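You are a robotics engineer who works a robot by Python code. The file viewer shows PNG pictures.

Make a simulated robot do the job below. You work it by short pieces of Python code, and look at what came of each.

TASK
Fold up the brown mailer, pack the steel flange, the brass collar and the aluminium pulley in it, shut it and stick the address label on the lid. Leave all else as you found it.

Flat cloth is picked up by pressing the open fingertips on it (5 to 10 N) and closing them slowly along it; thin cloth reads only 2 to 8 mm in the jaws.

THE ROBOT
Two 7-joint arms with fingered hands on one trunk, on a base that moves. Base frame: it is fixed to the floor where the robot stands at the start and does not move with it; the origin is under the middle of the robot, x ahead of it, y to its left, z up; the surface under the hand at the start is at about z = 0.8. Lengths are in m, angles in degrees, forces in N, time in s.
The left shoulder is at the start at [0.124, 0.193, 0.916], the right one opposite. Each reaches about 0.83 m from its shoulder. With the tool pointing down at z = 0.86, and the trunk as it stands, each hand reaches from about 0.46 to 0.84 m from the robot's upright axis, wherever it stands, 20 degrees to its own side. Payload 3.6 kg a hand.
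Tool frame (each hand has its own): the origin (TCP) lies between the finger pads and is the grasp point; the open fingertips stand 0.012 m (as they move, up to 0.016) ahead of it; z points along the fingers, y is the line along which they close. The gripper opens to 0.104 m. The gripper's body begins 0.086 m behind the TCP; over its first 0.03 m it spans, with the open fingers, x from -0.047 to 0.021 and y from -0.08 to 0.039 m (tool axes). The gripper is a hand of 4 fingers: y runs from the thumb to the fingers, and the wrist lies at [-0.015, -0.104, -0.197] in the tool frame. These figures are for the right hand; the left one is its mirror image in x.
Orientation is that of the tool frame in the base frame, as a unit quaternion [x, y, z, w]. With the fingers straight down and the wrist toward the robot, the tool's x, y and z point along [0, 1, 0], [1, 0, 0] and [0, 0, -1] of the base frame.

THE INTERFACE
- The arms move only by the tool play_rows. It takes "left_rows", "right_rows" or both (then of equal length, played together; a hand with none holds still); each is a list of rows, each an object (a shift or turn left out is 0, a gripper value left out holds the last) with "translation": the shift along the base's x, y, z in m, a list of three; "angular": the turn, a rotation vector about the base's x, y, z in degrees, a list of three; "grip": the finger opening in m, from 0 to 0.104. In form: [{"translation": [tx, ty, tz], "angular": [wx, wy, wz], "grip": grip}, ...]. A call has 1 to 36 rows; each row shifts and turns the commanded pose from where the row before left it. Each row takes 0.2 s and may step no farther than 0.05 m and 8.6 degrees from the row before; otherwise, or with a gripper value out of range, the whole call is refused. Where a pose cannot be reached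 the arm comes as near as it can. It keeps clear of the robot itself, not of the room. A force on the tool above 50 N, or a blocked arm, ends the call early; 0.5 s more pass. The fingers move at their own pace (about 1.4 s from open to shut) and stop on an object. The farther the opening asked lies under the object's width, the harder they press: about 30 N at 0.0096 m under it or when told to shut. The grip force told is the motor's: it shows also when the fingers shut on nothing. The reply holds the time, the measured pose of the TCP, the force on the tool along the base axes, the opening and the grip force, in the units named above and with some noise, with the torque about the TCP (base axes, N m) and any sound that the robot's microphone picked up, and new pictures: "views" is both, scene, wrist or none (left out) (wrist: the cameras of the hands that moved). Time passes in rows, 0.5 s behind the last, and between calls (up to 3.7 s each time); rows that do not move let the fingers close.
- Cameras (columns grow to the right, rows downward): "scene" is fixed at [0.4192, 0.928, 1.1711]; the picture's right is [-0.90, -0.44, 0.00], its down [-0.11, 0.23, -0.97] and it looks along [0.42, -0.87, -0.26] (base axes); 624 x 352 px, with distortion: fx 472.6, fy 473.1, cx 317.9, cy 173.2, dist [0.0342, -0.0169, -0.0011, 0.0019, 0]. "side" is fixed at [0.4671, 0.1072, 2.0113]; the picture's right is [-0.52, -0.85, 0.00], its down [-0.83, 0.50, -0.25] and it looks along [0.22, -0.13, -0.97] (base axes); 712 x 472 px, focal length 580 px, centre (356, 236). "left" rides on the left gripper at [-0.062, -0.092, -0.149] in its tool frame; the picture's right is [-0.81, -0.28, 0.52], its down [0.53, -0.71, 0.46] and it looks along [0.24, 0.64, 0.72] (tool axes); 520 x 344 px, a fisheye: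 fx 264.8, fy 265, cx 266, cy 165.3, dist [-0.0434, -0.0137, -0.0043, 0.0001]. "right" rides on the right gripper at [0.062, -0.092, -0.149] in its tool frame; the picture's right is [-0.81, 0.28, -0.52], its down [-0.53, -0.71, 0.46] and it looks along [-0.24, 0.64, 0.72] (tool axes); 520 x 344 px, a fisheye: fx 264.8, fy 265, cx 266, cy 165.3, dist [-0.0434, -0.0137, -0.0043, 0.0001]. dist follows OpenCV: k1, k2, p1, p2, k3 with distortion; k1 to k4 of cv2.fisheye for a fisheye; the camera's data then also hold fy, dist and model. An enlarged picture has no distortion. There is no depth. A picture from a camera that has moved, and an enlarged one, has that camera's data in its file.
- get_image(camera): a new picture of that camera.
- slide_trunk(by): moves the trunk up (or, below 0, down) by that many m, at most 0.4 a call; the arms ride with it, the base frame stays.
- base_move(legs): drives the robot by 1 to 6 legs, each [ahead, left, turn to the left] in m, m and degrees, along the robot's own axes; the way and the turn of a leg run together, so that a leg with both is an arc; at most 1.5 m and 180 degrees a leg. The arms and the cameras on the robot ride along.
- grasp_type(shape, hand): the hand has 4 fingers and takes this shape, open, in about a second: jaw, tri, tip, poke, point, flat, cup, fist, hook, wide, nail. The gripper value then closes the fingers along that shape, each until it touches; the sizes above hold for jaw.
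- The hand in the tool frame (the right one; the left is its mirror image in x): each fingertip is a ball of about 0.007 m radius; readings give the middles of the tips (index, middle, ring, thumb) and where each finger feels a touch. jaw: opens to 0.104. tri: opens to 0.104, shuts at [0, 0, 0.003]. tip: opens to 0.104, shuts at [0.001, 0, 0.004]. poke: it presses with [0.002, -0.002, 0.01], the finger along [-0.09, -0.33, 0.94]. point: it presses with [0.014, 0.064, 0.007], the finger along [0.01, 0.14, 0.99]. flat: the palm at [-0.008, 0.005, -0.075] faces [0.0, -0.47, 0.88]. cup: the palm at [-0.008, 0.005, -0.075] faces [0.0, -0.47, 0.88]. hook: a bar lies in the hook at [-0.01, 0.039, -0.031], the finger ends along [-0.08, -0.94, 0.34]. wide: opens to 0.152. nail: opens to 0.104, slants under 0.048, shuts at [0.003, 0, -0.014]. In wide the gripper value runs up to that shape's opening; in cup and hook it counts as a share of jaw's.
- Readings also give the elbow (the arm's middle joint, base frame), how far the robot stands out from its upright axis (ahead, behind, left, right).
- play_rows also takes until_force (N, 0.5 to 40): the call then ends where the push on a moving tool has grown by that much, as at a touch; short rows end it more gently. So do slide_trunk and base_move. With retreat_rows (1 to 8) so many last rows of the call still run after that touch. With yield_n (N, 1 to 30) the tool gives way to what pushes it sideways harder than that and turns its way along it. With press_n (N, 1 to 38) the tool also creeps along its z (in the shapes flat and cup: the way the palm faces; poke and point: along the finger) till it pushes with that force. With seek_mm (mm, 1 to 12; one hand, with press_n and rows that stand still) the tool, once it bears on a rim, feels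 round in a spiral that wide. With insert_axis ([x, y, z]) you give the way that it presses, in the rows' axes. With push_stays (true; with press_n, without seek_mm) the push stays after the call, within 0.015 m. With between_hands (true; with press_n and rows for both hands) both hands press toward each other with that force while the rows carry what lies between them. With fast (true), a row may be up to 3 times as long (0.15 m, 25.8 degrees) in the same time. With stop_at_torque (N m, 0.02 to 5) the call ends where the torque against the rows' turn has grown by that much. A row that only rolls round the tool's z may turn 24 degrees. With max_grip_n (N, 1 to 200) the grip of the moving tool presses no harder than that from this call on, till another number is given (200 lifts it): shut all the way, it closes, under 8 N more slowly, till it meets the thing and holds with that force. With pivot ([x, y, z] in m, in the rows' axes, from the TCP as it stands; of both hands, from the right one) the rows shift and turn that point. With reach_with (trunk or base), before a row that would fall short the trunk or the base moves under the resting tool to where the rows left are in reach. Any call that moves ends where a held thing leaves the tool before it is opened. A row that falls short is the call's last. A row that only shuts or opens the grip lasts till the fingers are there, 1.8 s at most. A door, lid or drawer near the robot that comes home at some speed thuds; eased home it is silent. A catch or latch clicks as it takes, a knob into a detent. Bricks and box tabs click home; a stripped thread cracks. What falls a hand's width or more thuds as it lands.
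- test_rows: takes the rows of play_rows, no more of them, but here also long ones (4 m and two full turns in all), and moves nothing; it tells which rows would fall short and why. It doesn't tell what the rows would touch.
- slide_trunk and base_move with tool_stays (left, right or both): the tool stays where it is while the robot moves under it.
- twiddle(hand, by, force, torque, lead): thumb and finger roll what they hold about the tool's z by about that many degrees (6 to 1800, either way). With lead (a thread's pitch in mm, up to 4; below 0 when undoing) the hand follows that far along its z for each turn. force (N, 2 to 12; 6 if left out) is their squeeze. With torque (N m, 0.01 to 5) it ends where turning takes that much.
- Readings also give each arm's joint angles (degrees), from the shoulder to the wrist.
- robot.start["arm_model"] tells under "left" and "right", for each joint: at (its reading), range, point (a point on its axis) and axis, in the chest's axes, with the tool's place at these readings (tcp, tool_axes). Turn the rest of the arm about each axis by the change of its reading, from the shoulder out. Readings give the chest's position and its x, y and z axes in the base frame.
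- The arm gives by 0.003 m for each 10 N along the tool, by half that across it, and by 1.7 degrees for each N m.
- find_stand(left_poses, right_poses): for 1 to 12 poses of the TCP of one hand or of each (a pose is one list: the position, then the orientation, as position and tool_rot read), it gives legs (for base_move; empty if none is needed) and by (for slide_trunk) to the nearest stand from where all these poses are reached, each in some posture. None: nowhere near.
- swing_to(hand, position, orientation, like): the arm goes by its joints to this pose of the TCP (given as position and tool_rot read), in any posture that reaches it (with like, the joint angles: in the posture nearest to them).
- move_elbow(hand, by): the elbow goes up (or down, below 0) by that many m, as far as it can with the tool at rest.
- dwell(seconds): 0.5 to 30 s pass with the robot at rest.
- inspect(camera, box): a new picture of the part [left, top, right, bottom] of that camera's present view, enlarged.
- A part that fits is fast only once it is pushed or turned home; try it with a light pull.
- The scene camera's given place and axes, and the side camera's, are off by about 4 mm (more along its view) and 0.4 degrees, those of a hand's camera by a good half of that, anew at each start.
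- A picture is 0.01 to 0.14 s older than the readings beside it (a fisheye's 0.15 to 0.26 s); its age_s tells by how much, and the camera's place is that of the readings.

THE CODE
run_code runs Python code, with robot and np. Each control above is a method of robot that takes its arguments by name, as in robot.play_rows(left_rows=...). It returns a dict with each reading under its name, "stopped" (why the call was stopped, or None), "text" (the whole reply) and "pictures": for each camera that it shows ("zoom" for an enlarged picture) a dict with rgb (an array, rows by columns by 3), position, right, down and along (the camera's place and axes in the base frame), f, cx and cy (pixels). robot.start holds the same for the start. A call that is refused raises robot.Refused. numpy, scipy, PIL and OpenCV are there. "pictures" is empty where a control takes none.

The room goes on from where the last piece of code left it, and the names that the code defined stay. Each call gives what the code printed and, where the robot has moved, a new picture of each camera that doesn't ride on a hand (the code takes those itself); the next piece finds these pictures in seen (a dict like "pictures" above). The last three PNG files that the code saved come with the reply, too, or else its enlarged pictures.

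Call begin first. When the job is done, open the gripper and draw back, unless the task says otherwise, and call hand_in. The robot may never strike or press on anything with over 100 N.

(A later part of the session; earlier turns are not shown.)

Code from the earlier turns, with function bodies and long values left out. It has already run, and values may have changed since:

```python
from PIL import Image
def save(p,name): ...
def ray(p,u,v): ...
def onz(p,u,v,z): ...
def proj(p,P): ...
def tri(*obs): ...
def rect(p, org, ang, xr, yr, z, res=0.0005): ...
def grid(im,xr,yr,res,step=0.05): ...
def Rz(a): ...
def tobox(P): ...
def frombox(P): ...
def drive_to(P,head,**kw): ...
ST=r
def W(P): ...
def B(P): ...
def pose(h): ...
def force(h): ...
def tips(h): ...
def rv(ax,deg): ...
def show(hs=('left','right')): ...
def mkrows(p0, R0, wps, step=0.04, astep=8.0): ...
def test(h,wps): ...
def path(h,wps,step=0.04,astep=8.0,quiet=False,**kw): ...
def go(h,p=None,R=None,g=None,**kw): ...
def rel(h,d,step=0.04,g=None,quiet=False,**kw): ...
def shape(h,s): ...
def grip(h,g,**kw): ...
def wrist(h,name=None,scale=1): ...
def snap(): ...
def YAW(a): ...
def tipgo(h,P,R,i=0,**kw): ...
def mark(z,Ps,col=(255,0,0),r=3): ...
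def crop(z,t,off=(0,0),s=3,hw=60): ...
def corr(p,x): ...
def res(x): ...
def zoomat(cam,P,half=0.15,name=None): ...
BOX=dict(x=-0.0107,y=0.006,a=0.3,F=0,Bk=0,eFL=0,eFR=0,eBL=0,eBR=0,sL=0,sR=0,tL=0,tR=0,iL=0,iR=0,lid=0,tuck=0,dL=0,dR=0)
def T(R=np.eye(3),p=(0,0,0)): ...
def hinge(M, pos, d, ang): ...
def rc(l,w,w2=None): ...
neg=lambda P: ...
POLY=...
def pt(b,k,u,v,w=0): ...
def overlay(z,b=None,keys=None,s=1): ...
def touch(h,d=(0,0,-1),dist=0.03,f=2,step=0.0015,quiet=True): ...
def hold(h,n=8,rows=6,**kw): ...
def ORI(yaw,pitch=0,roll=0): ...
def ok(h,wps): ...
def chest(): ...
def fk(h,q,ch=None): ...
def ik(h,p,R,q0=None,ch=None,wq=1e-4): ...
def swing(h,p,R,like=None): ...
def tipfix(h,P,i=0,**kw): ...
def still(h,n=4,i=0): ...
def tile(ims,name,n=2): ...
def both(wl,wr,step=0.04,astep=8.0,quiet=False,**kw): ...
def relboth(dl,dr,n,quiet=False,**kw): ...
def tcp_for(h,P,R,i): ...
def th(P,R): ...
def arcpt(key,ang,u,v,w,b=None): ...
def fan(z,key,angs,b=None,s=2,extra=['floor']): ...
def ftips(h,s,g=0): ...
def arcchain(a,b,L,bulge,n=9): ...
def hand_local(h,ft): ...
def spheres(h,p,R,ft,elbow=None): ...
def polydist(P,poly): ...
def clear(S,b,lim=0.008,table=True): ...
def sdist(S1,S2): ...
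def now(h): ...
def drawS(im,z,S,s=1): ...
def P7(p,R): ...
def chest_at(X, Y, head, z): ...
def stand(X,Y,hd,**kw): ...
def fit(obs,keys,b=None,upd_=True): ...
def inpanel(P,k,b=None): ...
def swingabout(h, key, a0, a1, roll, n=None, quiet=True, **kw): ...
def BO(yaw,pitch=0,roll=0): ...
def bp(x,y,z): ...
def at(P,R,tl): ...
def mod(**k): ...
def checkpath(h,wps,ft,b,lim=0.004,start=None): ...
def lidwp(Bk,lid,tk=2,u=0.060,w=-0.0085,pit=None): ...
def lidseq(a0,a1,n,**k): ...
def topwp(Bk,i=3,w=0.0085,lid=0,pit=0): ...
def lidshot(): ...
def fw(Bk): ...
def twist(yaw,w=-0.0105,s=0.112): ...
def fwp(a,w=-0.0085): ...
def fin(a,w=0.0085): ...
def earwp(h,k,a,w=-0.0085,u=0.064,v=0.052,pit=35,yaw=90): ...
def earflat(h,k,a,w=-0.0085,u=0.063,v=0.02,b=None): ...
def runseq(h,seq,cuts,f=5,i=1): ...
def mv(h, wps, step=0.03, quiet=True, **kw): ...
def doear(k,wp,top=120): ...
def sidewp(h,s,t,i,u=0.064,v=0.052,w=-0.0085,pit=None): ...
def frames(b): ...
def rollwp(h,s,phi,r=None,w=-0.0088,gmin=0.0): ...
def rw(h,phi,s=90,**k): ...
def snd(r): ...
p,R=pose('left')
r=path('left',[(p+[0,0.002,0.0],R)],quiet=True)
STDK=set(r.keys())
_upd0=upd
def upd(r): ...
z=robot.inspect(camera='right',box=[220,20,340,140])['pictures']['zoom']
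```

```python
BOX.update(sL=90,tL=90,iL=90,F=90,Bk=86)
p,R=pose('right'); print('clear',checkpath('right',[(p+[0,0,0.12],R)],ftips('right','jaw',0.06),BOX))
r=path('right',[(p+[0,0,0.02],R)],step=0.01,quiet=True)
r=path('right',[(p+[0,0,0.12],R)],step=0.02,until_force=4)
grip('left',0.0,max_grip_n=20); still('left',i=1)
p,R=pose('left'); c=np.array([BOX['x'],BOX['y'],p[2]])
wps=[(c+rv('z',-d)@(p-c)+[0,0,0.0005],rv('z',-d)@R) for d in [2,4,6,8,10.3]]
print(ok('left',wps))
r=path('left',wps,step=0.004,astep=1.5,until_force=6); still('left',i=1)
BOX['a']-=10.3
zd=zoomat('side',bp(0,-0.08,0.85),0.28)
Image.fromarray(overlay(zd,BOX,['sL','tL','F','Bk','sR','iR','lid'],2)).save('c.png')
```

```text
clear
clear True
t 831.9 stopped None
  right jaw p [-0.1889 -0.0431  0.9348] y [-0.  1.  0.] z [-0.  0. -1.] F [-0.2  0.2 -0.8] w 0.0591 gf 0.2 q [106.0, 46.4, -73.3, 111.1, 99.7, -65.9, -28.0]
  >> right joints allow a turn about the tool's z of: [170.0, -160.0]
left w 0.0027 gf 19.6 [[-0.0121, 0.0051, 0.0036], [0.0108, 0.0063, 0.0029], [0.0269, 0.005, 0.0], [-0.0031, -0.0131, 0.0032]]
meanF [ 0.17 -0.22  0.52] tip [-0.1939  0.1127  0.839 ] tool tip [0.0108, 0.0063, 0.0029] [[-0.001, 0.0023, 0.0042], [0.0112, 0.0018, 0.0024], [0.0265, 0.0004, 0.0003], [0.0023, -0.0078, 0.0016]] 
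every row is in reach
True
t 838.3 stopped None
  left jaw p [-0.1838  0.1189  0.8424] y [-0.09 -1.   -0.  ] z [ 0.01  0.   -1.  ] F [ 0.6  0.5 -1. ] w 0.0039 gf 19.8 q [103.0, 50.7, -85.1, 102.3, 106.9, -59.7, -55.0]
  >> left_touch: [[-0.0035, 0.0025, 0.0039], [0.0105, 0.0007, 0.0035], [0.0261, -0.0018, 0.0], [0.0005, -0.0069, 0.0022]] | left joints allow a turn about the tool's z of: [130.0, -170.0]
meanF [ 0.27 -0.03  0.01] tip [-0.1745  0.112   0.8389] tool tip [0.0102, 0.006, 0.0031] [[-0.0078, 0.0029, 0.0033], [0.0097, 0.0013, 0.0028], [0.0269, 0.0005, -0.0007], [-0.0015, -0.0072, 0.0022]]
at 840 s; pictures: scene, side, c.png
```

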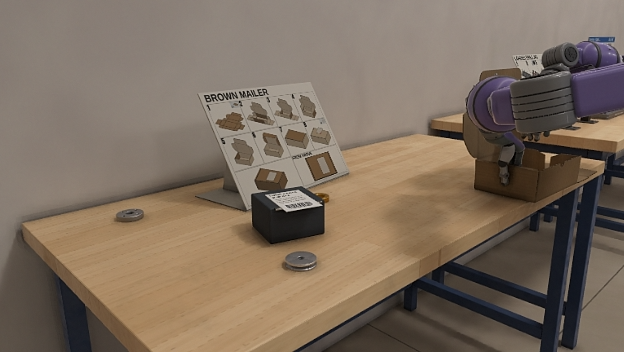

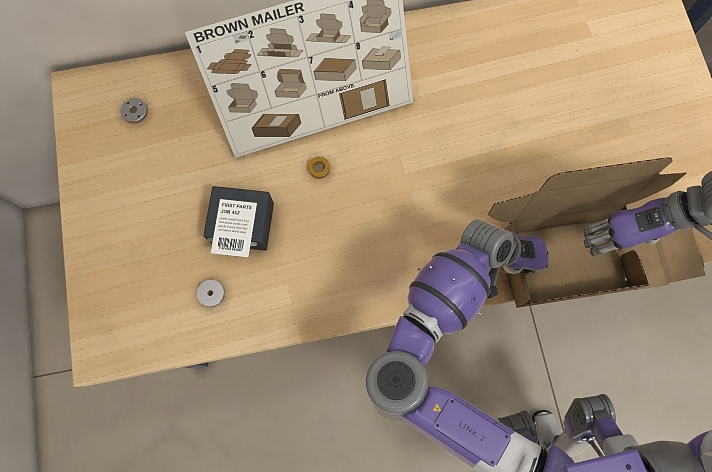

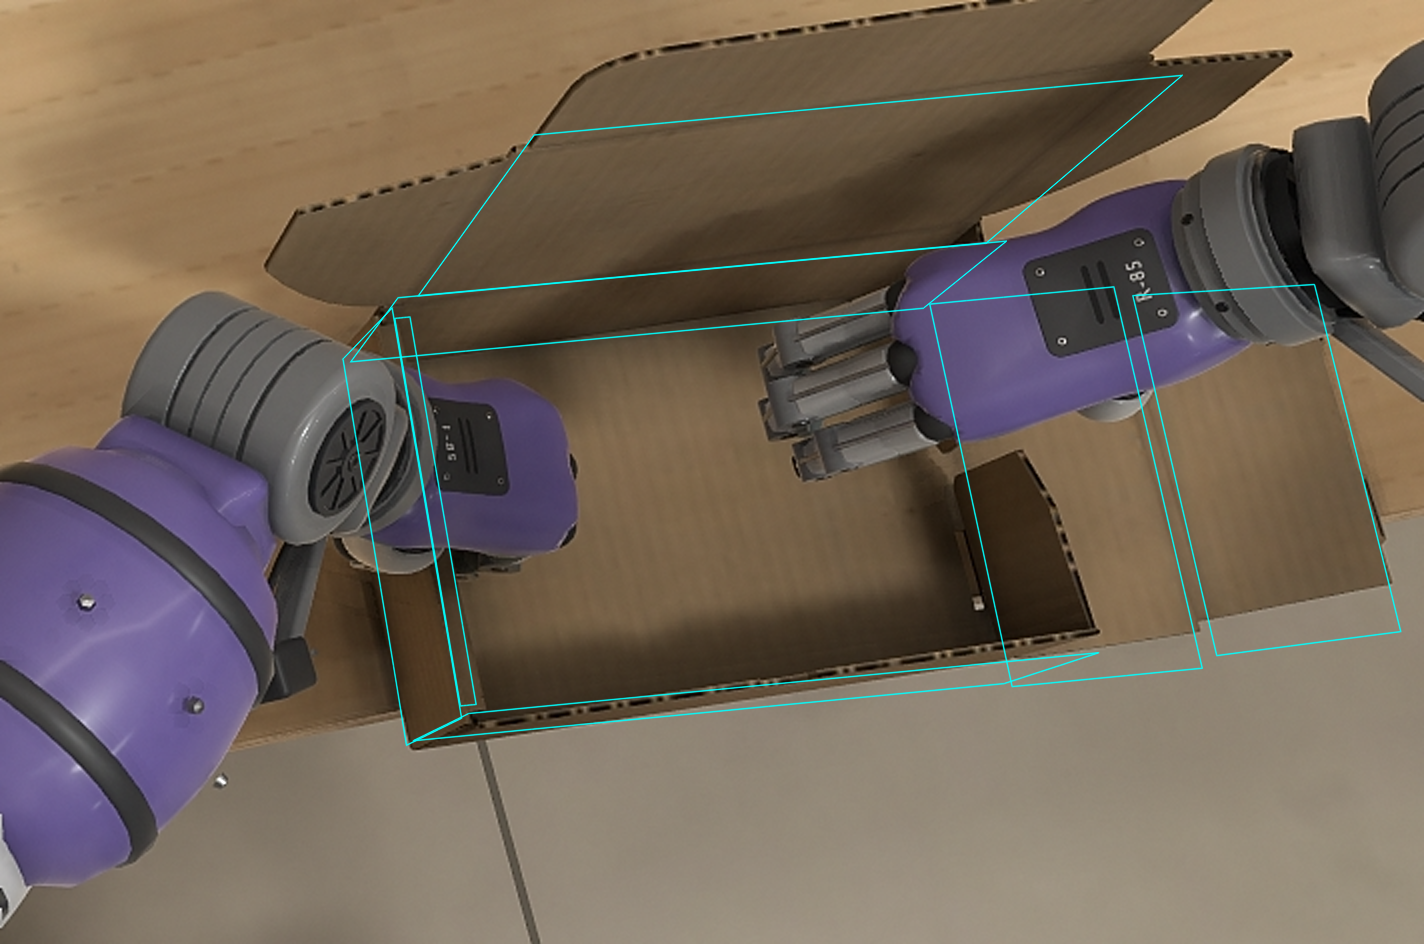

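```python
print(POLY)
p,R=pose('left'); c=np.array([BOX['x'],BOX['y'],p[2]])
wps=[(c+rv('z',-d)@(p-c)+[0,0,0.0003],rv('z',-d)@R) for d in [1,2,3]]
r=path('left',wps,step=0.004,astep=1.5,until_force=6); still('left',i=1)
grip('left',0.035)
zd=zoomat('side',bp(0,-0.08,0.85),0.28)
Image.fromarray(overlay(zd,BOX,['sL','tL','F','Bk','sR','iR','lid'],2)).save('c.png')
```

```text
{'floor': [(-0.079, -0.1225), (0.079, -0.1225), (0.079, 0.1225), (-0.079, 0.1225)], 'F': [(0, -0.1205), (0.078, -0.1205), (0.078, 0.1205), (0, 0.1205)], 'Bk': [(0, -0.1205), (0.078, -0.1205), (0.078, 0.1205), (0, 0.1205)], 'eFR': [(0, -0.003), (0.072, -0.003), (0.0745, -0.006), (0.0745, -0.061), (0.05, -0.073), (0, -0.0755)], 'eFL': [(0, 0.003), (0.072, 0.003), (0.0745, 0.006), (0.0745, 0.061), (0.05, 0.073), (0, 0.0755)], 'eBL': [(0, -0.003), (0.072, -0.003), (0.0745, -0.006), (0.0745, -0.061), (0.05, -0.073), (0, -0.0755)], 'eBR': [(0, 0.003), (0.072, 0.003), (0.0745, 0.006), (0.0745, 0.061), (0.05, 0.073), (0, 0.0755)], 'sL': [(0, -0.0805), (0.078, -0.0805), (0.078, 0.0805), (0, 0.0805)], 'sR': [(0, -0.0805), (0.078, -0.0805), (0.078, 0.0805), (0, 0.0805)], 'tL': [(0, -0.076), (0.006, -0.076), (0.006, 0.076), (0, 0.076)], 'tR': [(0, -0.076), (0.006, -0.076), (0.006, 0.076), (0, 0.076)], 'iL': [(0, -0.076), (0.0765, -0.0735), (0.0765, 0.0735), (0, 0.076)], 'iR': [(0, -0.076), (0.0765, -0.0735), (0.0765, 0.0735), (0, 0.076)], 'lid': [(0, -0.1125), (0.155, -0.1125), (0.155, 0.1125), (0, 0.1125)], 'tuck': [(0, -0.108), (0.055, -0.108), (0.067, -0.103), (0.072, -0.09), (0.072, 0.09), (0.067, 0.103), (0.055, 0.108), (0, 0.108)], 'dL': [(0, -0.003), (0.012, -0.005), (0.028, -0.014), (0.046, -0.032), (0.069, -0.068), (0.069, -0.124), (0, -0.148)], 'dR': [(0, 0.003), (0.012, 0.005), (0.028, 0.014), (0.046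, 0.032), (0.069, 0.068), (0.069, 0.124), (0, 0.148)]}
t 840.5 stopped None
  left jaw p [-0.1768  0.118   0.8419] y [-0.14 -0.99 -0.  ] z [ 0.  0. -1.] F [ 0.5 -0.4  0.4] w 0.0035 gf 20.1 q [103.2, 49.0, -84.6, 99.4, 108.5, -62.3, -58.7]
  >> left_touch: [[-0.0076, 0.0039, 0.0051], [0.0102, 0.0012, 0.0027], [0.0268, -0.0001, -0.0006], [-0.0009, -0.0064, 0.0021]] | left joints allow a turn about the tool's z of: [130.0, -170.0]
meanF [-0.12  0.17 -0.19] tip [-0.1673  0.1109  0.8399] tool tip [0.0106, 0.0056, 0.002] [[-0.0116, 0.0008, 0.0037], [0.0098, 0.0011, 0.0018], [0.0277, 0.0011, 0.0001], [-0.0008, -0.0094, 0.0031]] 
left w 0.0346 gf 0.0 [[-0.0062, 0.0249, 0.004], [0.0113, 0.024, 0.0039], [0.028, 0.0252, 0.0001], [-0.0004, -0.0259, 0.0032]]
at 843 s; pictures: scene, side, c.png
```

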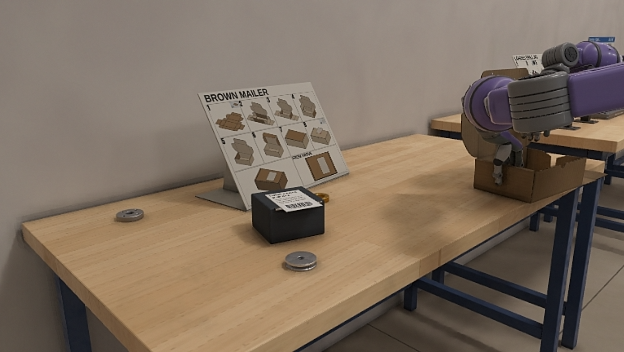

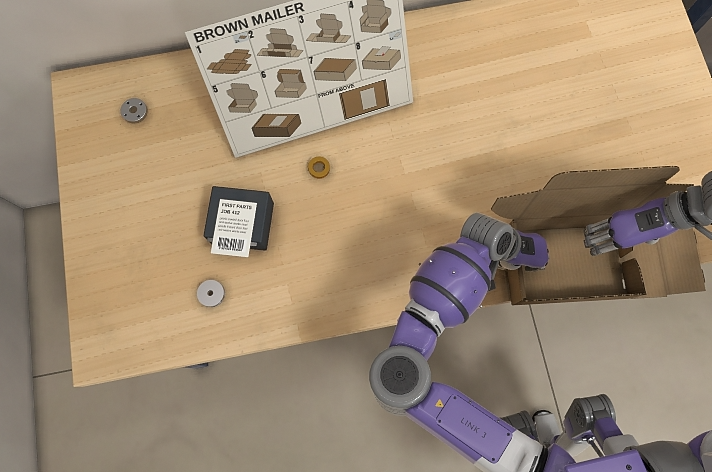

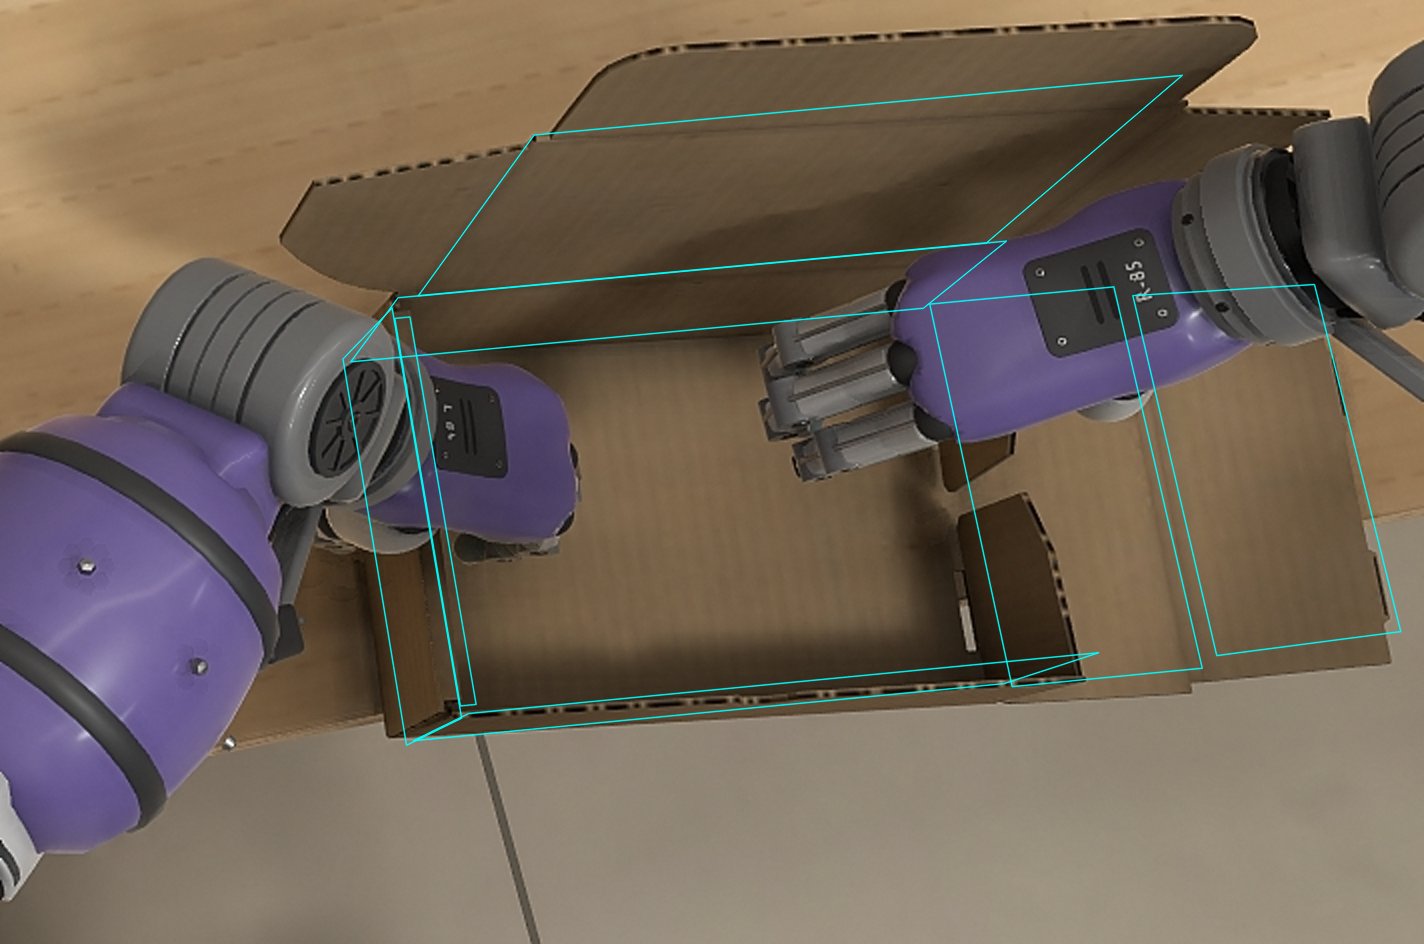

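```python
obs=[(zd,2,388,736,'sL',0,0.0805),(zd,2,1084,680,'F',0.078,0.1205),(zd,2,447,712,'F',0.078,-0.1205),(zd,2,1390,662,'iR',0.0765,-0.0735),(zd,2,1192,692,'sR',0.078,-0.0805),(zd,2,1001,703,'sR',0,-0.0805),(zd,2,1186,103,'lid',0.155,-0.1125),(zd,2,551,137,'lid',0.155,0.1125)]
fit(obs,['x','y','a','F','lid'])
Image.fromarray(overlay(zd,BOX,['sL','tL','F','Bk','sR','iR','lid','tuck','dL','dR','eFR','eBR'],2)).save('c.png')
# plan
pr,Rr=pose('right'); pl,Rl=pose('left')
(pa,Ra),_=sidewp('right',0,0,0,u=0.098,w=-0.013); (pb,Rb),_=sidewp('right',0,0,0,u=0.064,w=-0.012)
print(pa,pb,pt(BOX,'iR',0.098,-0.052),pt(BOX,'iR',0.064,-0.052))
wr=[(pr+[-0.03,-0.06,0.0],Rr),(pa+[0,0,0.12],Ra),(pa+[0,0,0.06],Ra)]
checkpath('right',wr,ftips('right','jaw',0.06),BOX); ok('right',wr+[(pa,Ra),(pb,Rb)])
checkpath('right',[(pa,Ra),(pb,Rb)],ftips('right','nail',0.044),BOX,start=wr[-1])
ph=bp(-0.005,0.045,0.83); Rh=BO(-85)
wl=[(pl+[0,0,0.075],Rl),(ph+[0,0,0.09],Rh),(ph,Rh)]
checkpath('left',wl,ftips('left','jaw',0.06),BOX); ok('left',wl)
```

```text
{'x': -0.1884, 'y': 0.0035, 'a': -7.6522, 'F': 87.2287, 'lid': 1.1034} [ 0.2 -0.6  0.9 -0.5  1.6  0.2  1.2  0.9 -0.6 -0.  -1.  -0.4  2.3  0.3 -4.8 -0.1]
[-0.2753 -0.2603  0.7894] [-0.2708 -0.2266  0.7904] [-0.2807 -0.2933  0.8014] [-0.2762 -0.2596  0.8014]
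clear
every row is in reach
wp1 0.75 iR/thtip:4
wp1 1.00 iR/th:2 iR/thtip:4
clear
every row is in reach
at 843 s; pictures: scene, side, c.png
```

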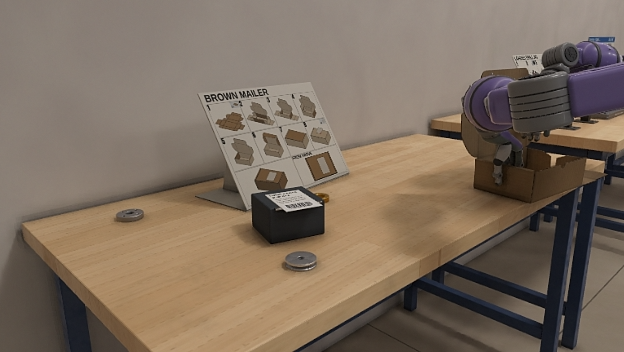

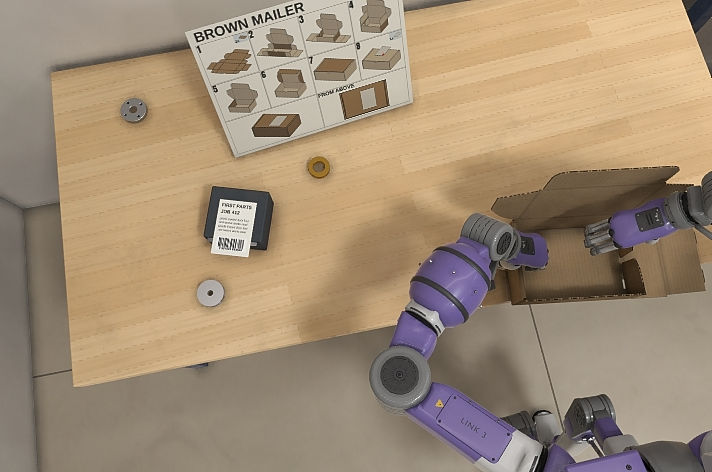

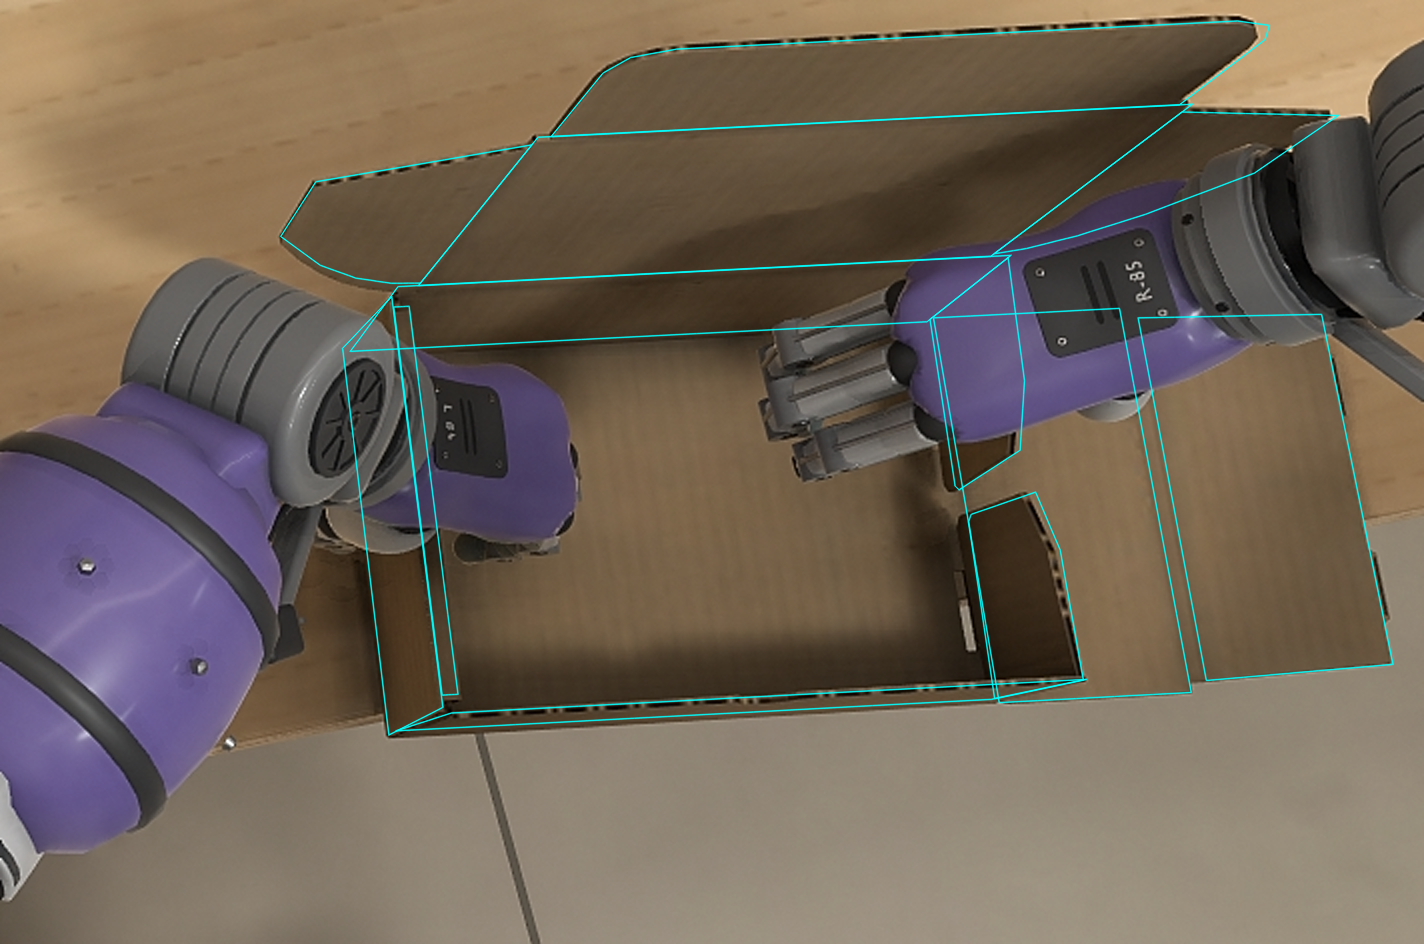

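```python
BOX.update(eFR=93,eBR=93)
mv('right',wr[:2],until_force=5); shape('right','nail'); grip('right',0.044)
mv('left',wl[:1],until_force=5); grip('left',0.06,max_grip_n=200)
r=mv('left',wl[1:],until_force=5)
if not r['stopped']:
    touch('left',[0,0,-1],0.025,3); hold('left',18)
print(sdist(now('left'),now('right')))
# the hook path
seq=[sidewp('right',s,0,0)[0] for s in range(0,89,8)]
ok('right',[(pa,Ra),(pb,Rb)]+seq)
for s in [0,24,48,72,88]:
    (p,R),b=sidewp('right',s,0,0); S=spheres('right',p,R,ftips('right','nail',0.044)); print(s,p.round(3),clear(S,b),sdist(S,now('left')))
for t,i in [(20,6),(40,15)]:
    (p,R),b=sidewp('right',89,t,i); S=spheres('right',p,R,ftips('right','nail',0.044)); print(t,i,p.round(3),clear(S,b),sdist(S,now('left')))
```

```text
right nail [[0.0011, 0.0585, 0.0019], [-0.0089, -0.0026, -0.0452], [-0.0246, -0.0085, -0.0499], [0.0005, -0.0602, 0.0031]]
right w 0.0464 gf 0.1 [[0.0014, 0.0276, -0.0138], [-0.0087, -0.0041, -0.0471], [-0.0249, -0.0071, -0.0552], [0.0003, -0.0309, -0.0134]]
left w 0.0588 gf 0.1 [[-0.0066, 0.0366, 0.0035], [0.0109, 0.0367, 0.0042], [0.0283, 0.0368, -0.0002], [-0.0002, -0.0381, 0.0033]]
EXTRA {'stopped in row 13 (left hand)': "the force on the tool changed by as much as was asked; the commanded pose now lies on the row's line, as far along as the tool got"}
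t 872.3 stopped None
  left jaw p [-0.1886  0.0484  0.8148] y [-0.05 -1.   -0.  ] z [ 0.01  0.   -1.  ] F [-1.3 -0.6 18.5] w 0.0613 gf 0.1 q [101.9, 41.7, -88.6, 102.6, 98.0, -52.5, -42.6]
  >> left_mean force: [-0.7, 0.67, 15.13] | left_still pressing with: 18 | left_touch: [[-0.0088, 0.0387, 0.0121], [0.008, 0.0354, 0.0117], -, [-0.0048, -0.0432, 0.0117]] | right_mean force: [-0.21, 0.2, 0.01] | left joints allow a turn about the tool's z of: [150.0, -180.0]
('mid', 'idx', np.float64(0.242))
every row is in reach
0 [-0.271 -0.227  0.794] iR/th:-1 iR/thtip:0 ('idx', 'mid', np.float64(0.194))
24 [-0.27  -0.217  0.854] iR/thtip:0 iR/th:4 ('idx', 'mid', np.float64(0.187))
48 [-0.265 -0.184  0.906] iR/thtip:0 iR/th:8 ('idx', 'palm', np.float64(0.167))
72 [-0.258 -0.133  0.939] iR/thtip:0 ('idx', 'palm', np.float64(0.13))
88 [-0.253 -0.093  0.948] iR/thtip:0 ('idx', 'palm', np.float64(0.102))
20 6 [-0.248 -0.06   0.943] iR/thtip:0 ('idxtip', 'palm', np.float64(0.074))
40 15 [-0.244 -0.031  0.922] iR/thtip:0 ('idxtip', 'palm', np.float64(0.042))
at 872 s; pictures: scene, side
```

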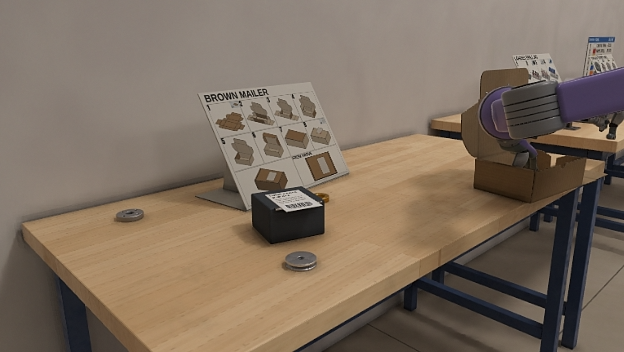

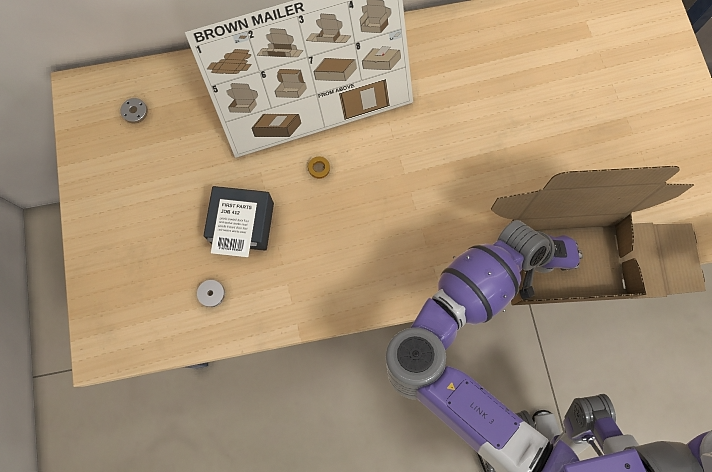

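```python
def upd(r):
    if r.get('heard'): print('HEARD',r['heard'])
    return _upd0(r)
r=mv('right',[(pa+[0,0,0.06],Ra)],until_force=4)
if not r['stopped']:
    r=path('right',[(pa,Ra)],step=0.01,until_force=3,quiet=True); still('right',i=3)
if not r['stopped']:
    r=path('right',[(pb,Rb)],step=0.006,until_force=3,quiet=True); still('right',i=3)
print(inpanel(tips('right')[3],'iR',BOX))
wrist('right','a.png',2)
```

```text
meanF [ 0.03  0.03 -0.06] tip [-0.2808 -0.2956  0.7882] tool tip [0.0012, -0.0303, -0.0154] None 
meanF [-0.03 -0.6   0.28] tip [-0.2778 -0.2597  0.7894] tool tip [0.0018, -0.0297, -0.0154] None 
[ 0.0642 -0.0536 -0.012 ]
at 884 s; pictures: scene, side, a.png
```

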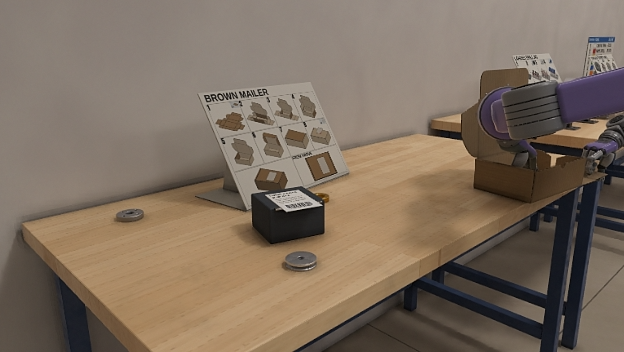

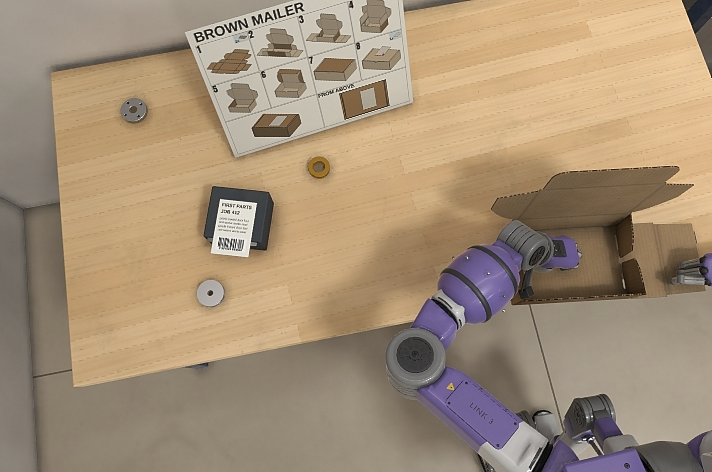

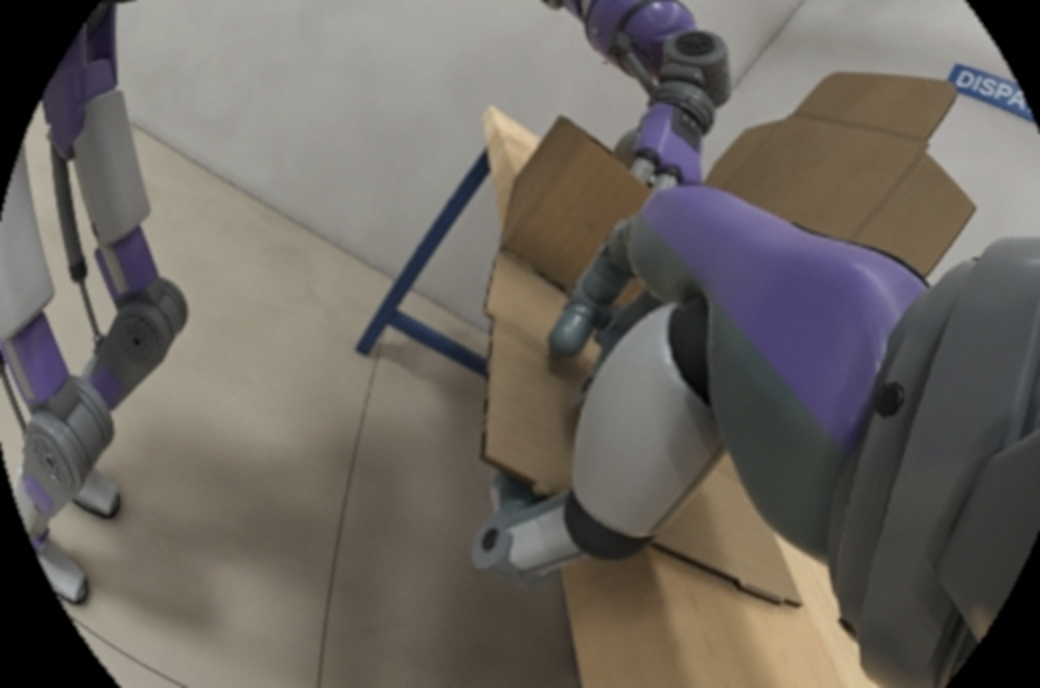

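```python
seq=[sidewp('right',s,0,0)[0] for s in range(0,89,4)]
res=runseq('right',seq,[4,10,16],f=6,i=3)
print(inpanel(tips('right')[3],'iR',mod(sR=88)), force('left'))
wrist('right','a.png',2)
zd=zoomat('side',bp(0,-0.08,0.85),0.28)
Image.fromarray(overlay(zd,mod(sR=88),['sL','F','sR','iR'],2)).save('c.png')
```

```text
meanF [ 0.   0.  -0.3] tip [-0.2762 -0.257   0.824 ] tool tip [0.0013, -0.0294, -0.0155] [None, None, None, [0.0014, -0.0252, -0.0206]] 
meanF [-0.33 -0.17 -0.93] tip [-0.2717 -0.2356  0.8844] tool tip [0.0013, -0.0302, -0.0154] [None, None, None, [0.0003, -0.0226, -0.0169]] 
meanF [-0.52 -0.94 -0.63] tip [-0.2669 -0.1928  0.9261] tool tip [0.0007, -0.0291, -0.0149] [None, None, None, [0.0, -0.0226, -0.0152]] 
meanF [-0.31 -0.84 -0.09] tip [-0.2589 -0.1262  0.9486] tool tip [0.0015, -0.0296, -0.0153] [None, None, None, [-0.0024, -0.0253, -0.0073]] 
[ 0.0626 -0.0526 -0.0093] [-0.7353  1.1133 17.2   ]
at 899 s; pictures: scene, side, a.png, c.png
```

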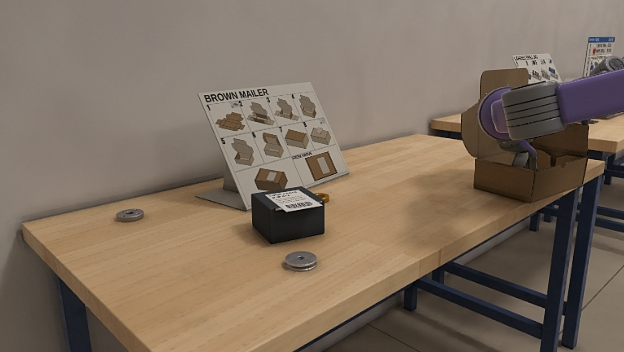

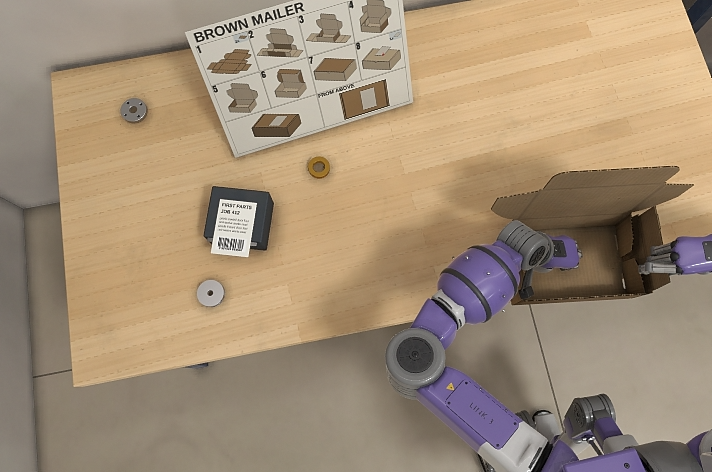

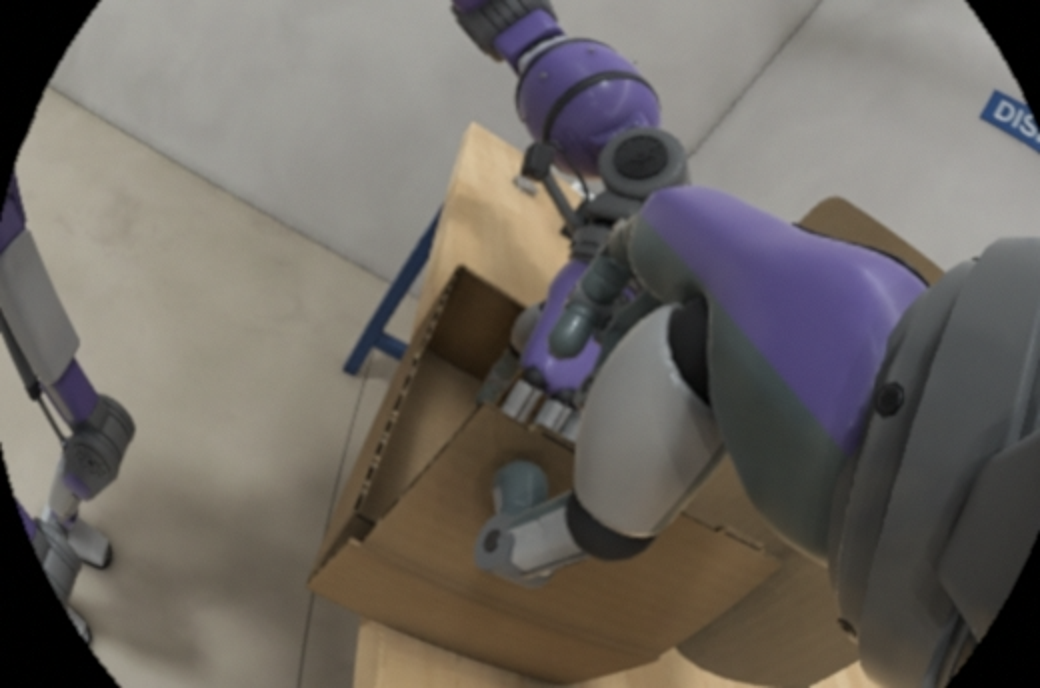

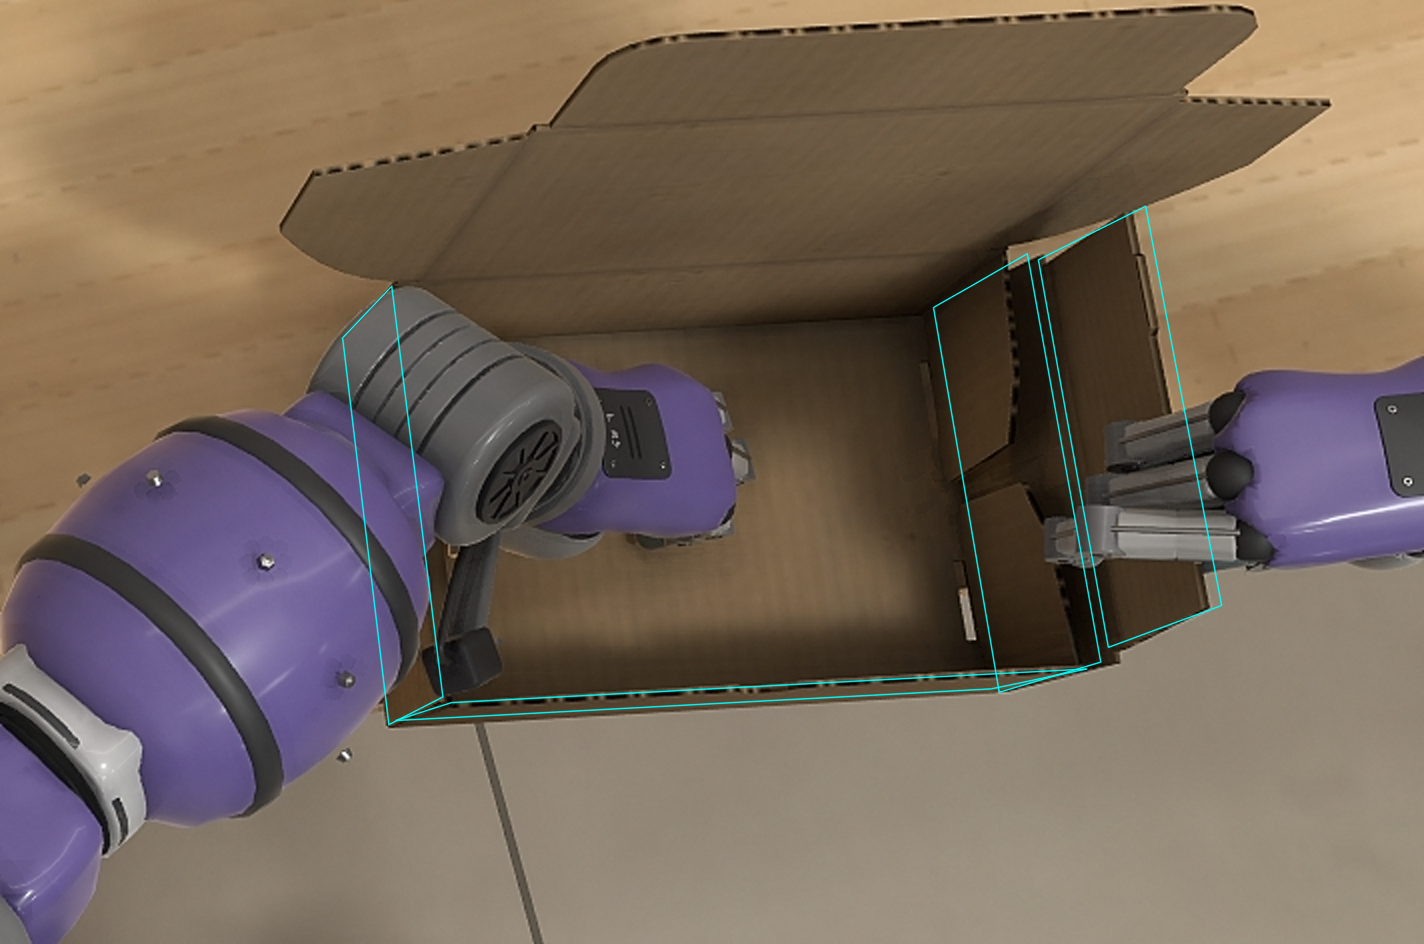

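```python
seq=[sidewp('right',89,t,t*0.375)[0] for t in range(4,41,4)]
res=runseq('right',seq,[5],f=7,i=3)
print(inpanel(tips('right')[3],'iR',mod(sR=89,tR=40,iR=15)), force('left'))
zd=zoomat('side',bp(0,-0.08,0.85),0.28)
Image.fromarray(overlay(zd,mod(sR=89,tR=40,iR=15),['sL','F','sR','iR'],2)).save('c.png')
# return path: back along the arc while lifting
ret=[]
for (s,t,i,dz) in [(89,30,11,0),(88,22,7,0.002),(78,21,6,0.006),(68,21,6,0.012),(60,21,6,0.02)]:
    (p,R),b=sidewp('right',s,t,i); ret.append((p+[0,0,dz],R)); print(s,t,i,clear(spheres('right',p+[0,0,dz],R,ftips('right','nail',0.044)),b))
p,R=ret[-1]; ret.append((p+[0,-0.008,0.05],R))
checkpath('right',ret[-1:],ftips('right','nail',0.044),mod(sR=60,tR=21,iR=6),start=ret[-2])
```

```text
meanF [ 0.33 -1.84  0.71] tip [-0.2545 -0.089   0.9486] tool tip [0.0015, -0.0296, -0.0153] [None, None, None, [-0.0021, -0.0255, -0.0068]] 
meanF [ 0.04 -0.93  1.62] tip [-0.2496 -0.0642  0.9308] tool tip [0.0015, -0.0296, -0.0153] [None, None, None, [-0.0019, -0.0237, -0.0068]] 
[ 0.064  -0.0516 -0.0101] [-0.7115  1.3356 17.1   ]
89 30 11 iR/thtip:0
88 22 7 iR/thtip:1
78 21 6 iR/thtip:2
68 21 6 iR/thtip:1
60 21 6 iR/thtip:2
clear
at 904 s; pictures: scene, side, c.png
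```

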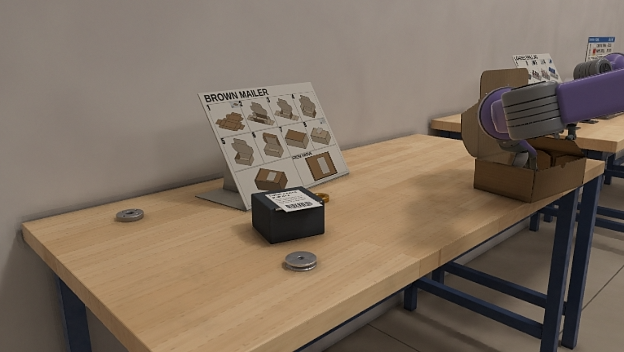

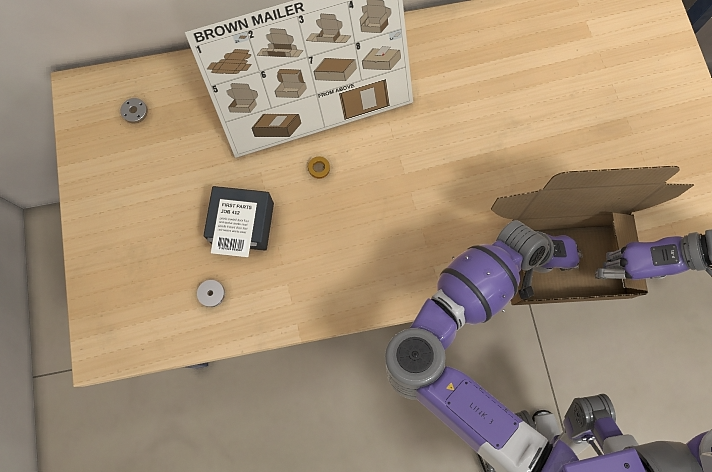

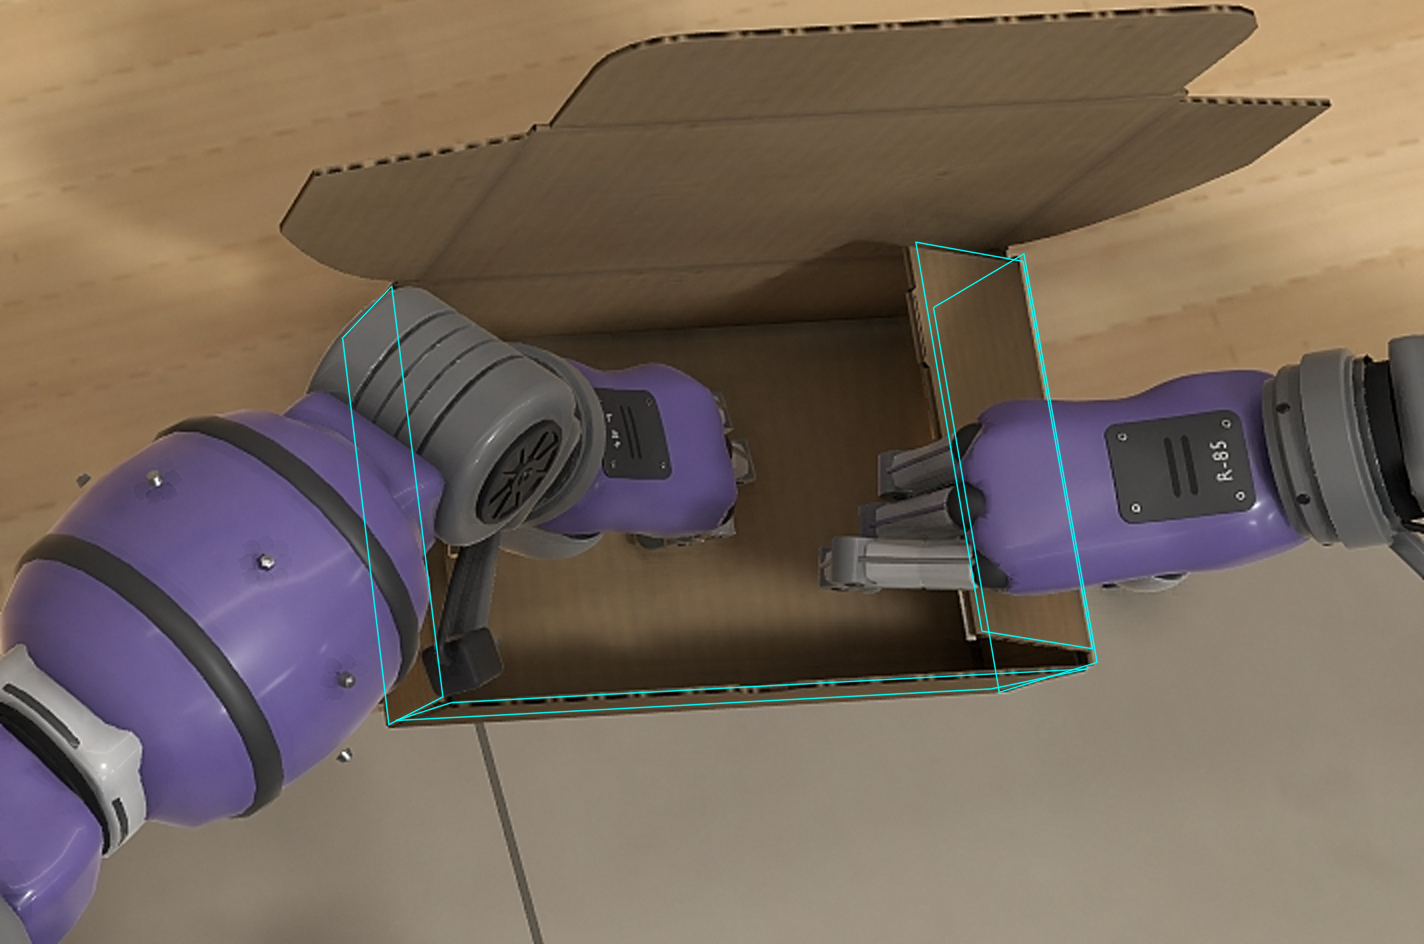

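```python
res=runseq('right',ret,[2,5],f=4,i=3)
zd=zoomat('side',bp(0,-0.08,0.85),0.28)
BOX.update(sR=60,tR=21,iR=6)
Image.fromarray(overlay(zd,BOX,['sL','F','sR','iR'],2)).save('c.png')
wrist('left','a.png',2); show('right')
```

```text
meanF [-0.26 -0.16  0.43] tip [-0.2544 -0.0892  0.95  ] tool tip [0.0015, -0.0296, -0.0153] [None, None, None, [-0.0021, -0.0252, -0.007]] 
meanF [-0.18 -0.03 -0.16] tip [-0.2643 -0.1641  0.9571] tool tip [0.0015, -0.0296, -0.0153] None 
meanF [-0.08  0.28 -0.07] tip [-0.2641 -0.1704  1.0116] tool tip [0.0015, -0.0296, -0.0153] None 
t 915.0 stopped None
  right nail p [-0.2584 -0.1377  1.0087] y [0.12 0.92 0.38] z [ 0.04  0.38 -0.92] F [ 0.3 -0.5  0. ] w 0.0445 gf 0.1 q [94.2, 82.3, -58.8, 127.8, 131.9, -50.9, -49.5]
  >> left_mean force: [0.08, 1.08, 17.35] | left_still pressing with: 18 | left_touch: [[-0.0096, 0.0372, 0.0119], -, -, [-0.0043, -0.0421, 0.0111]] | right_mean force: [0.02, 0.29, -0.07] | right joints allow a turn about the tool's z of: [40.0, -170.0]
at 915 s; pictures: scene, side, c.png, a.png
```

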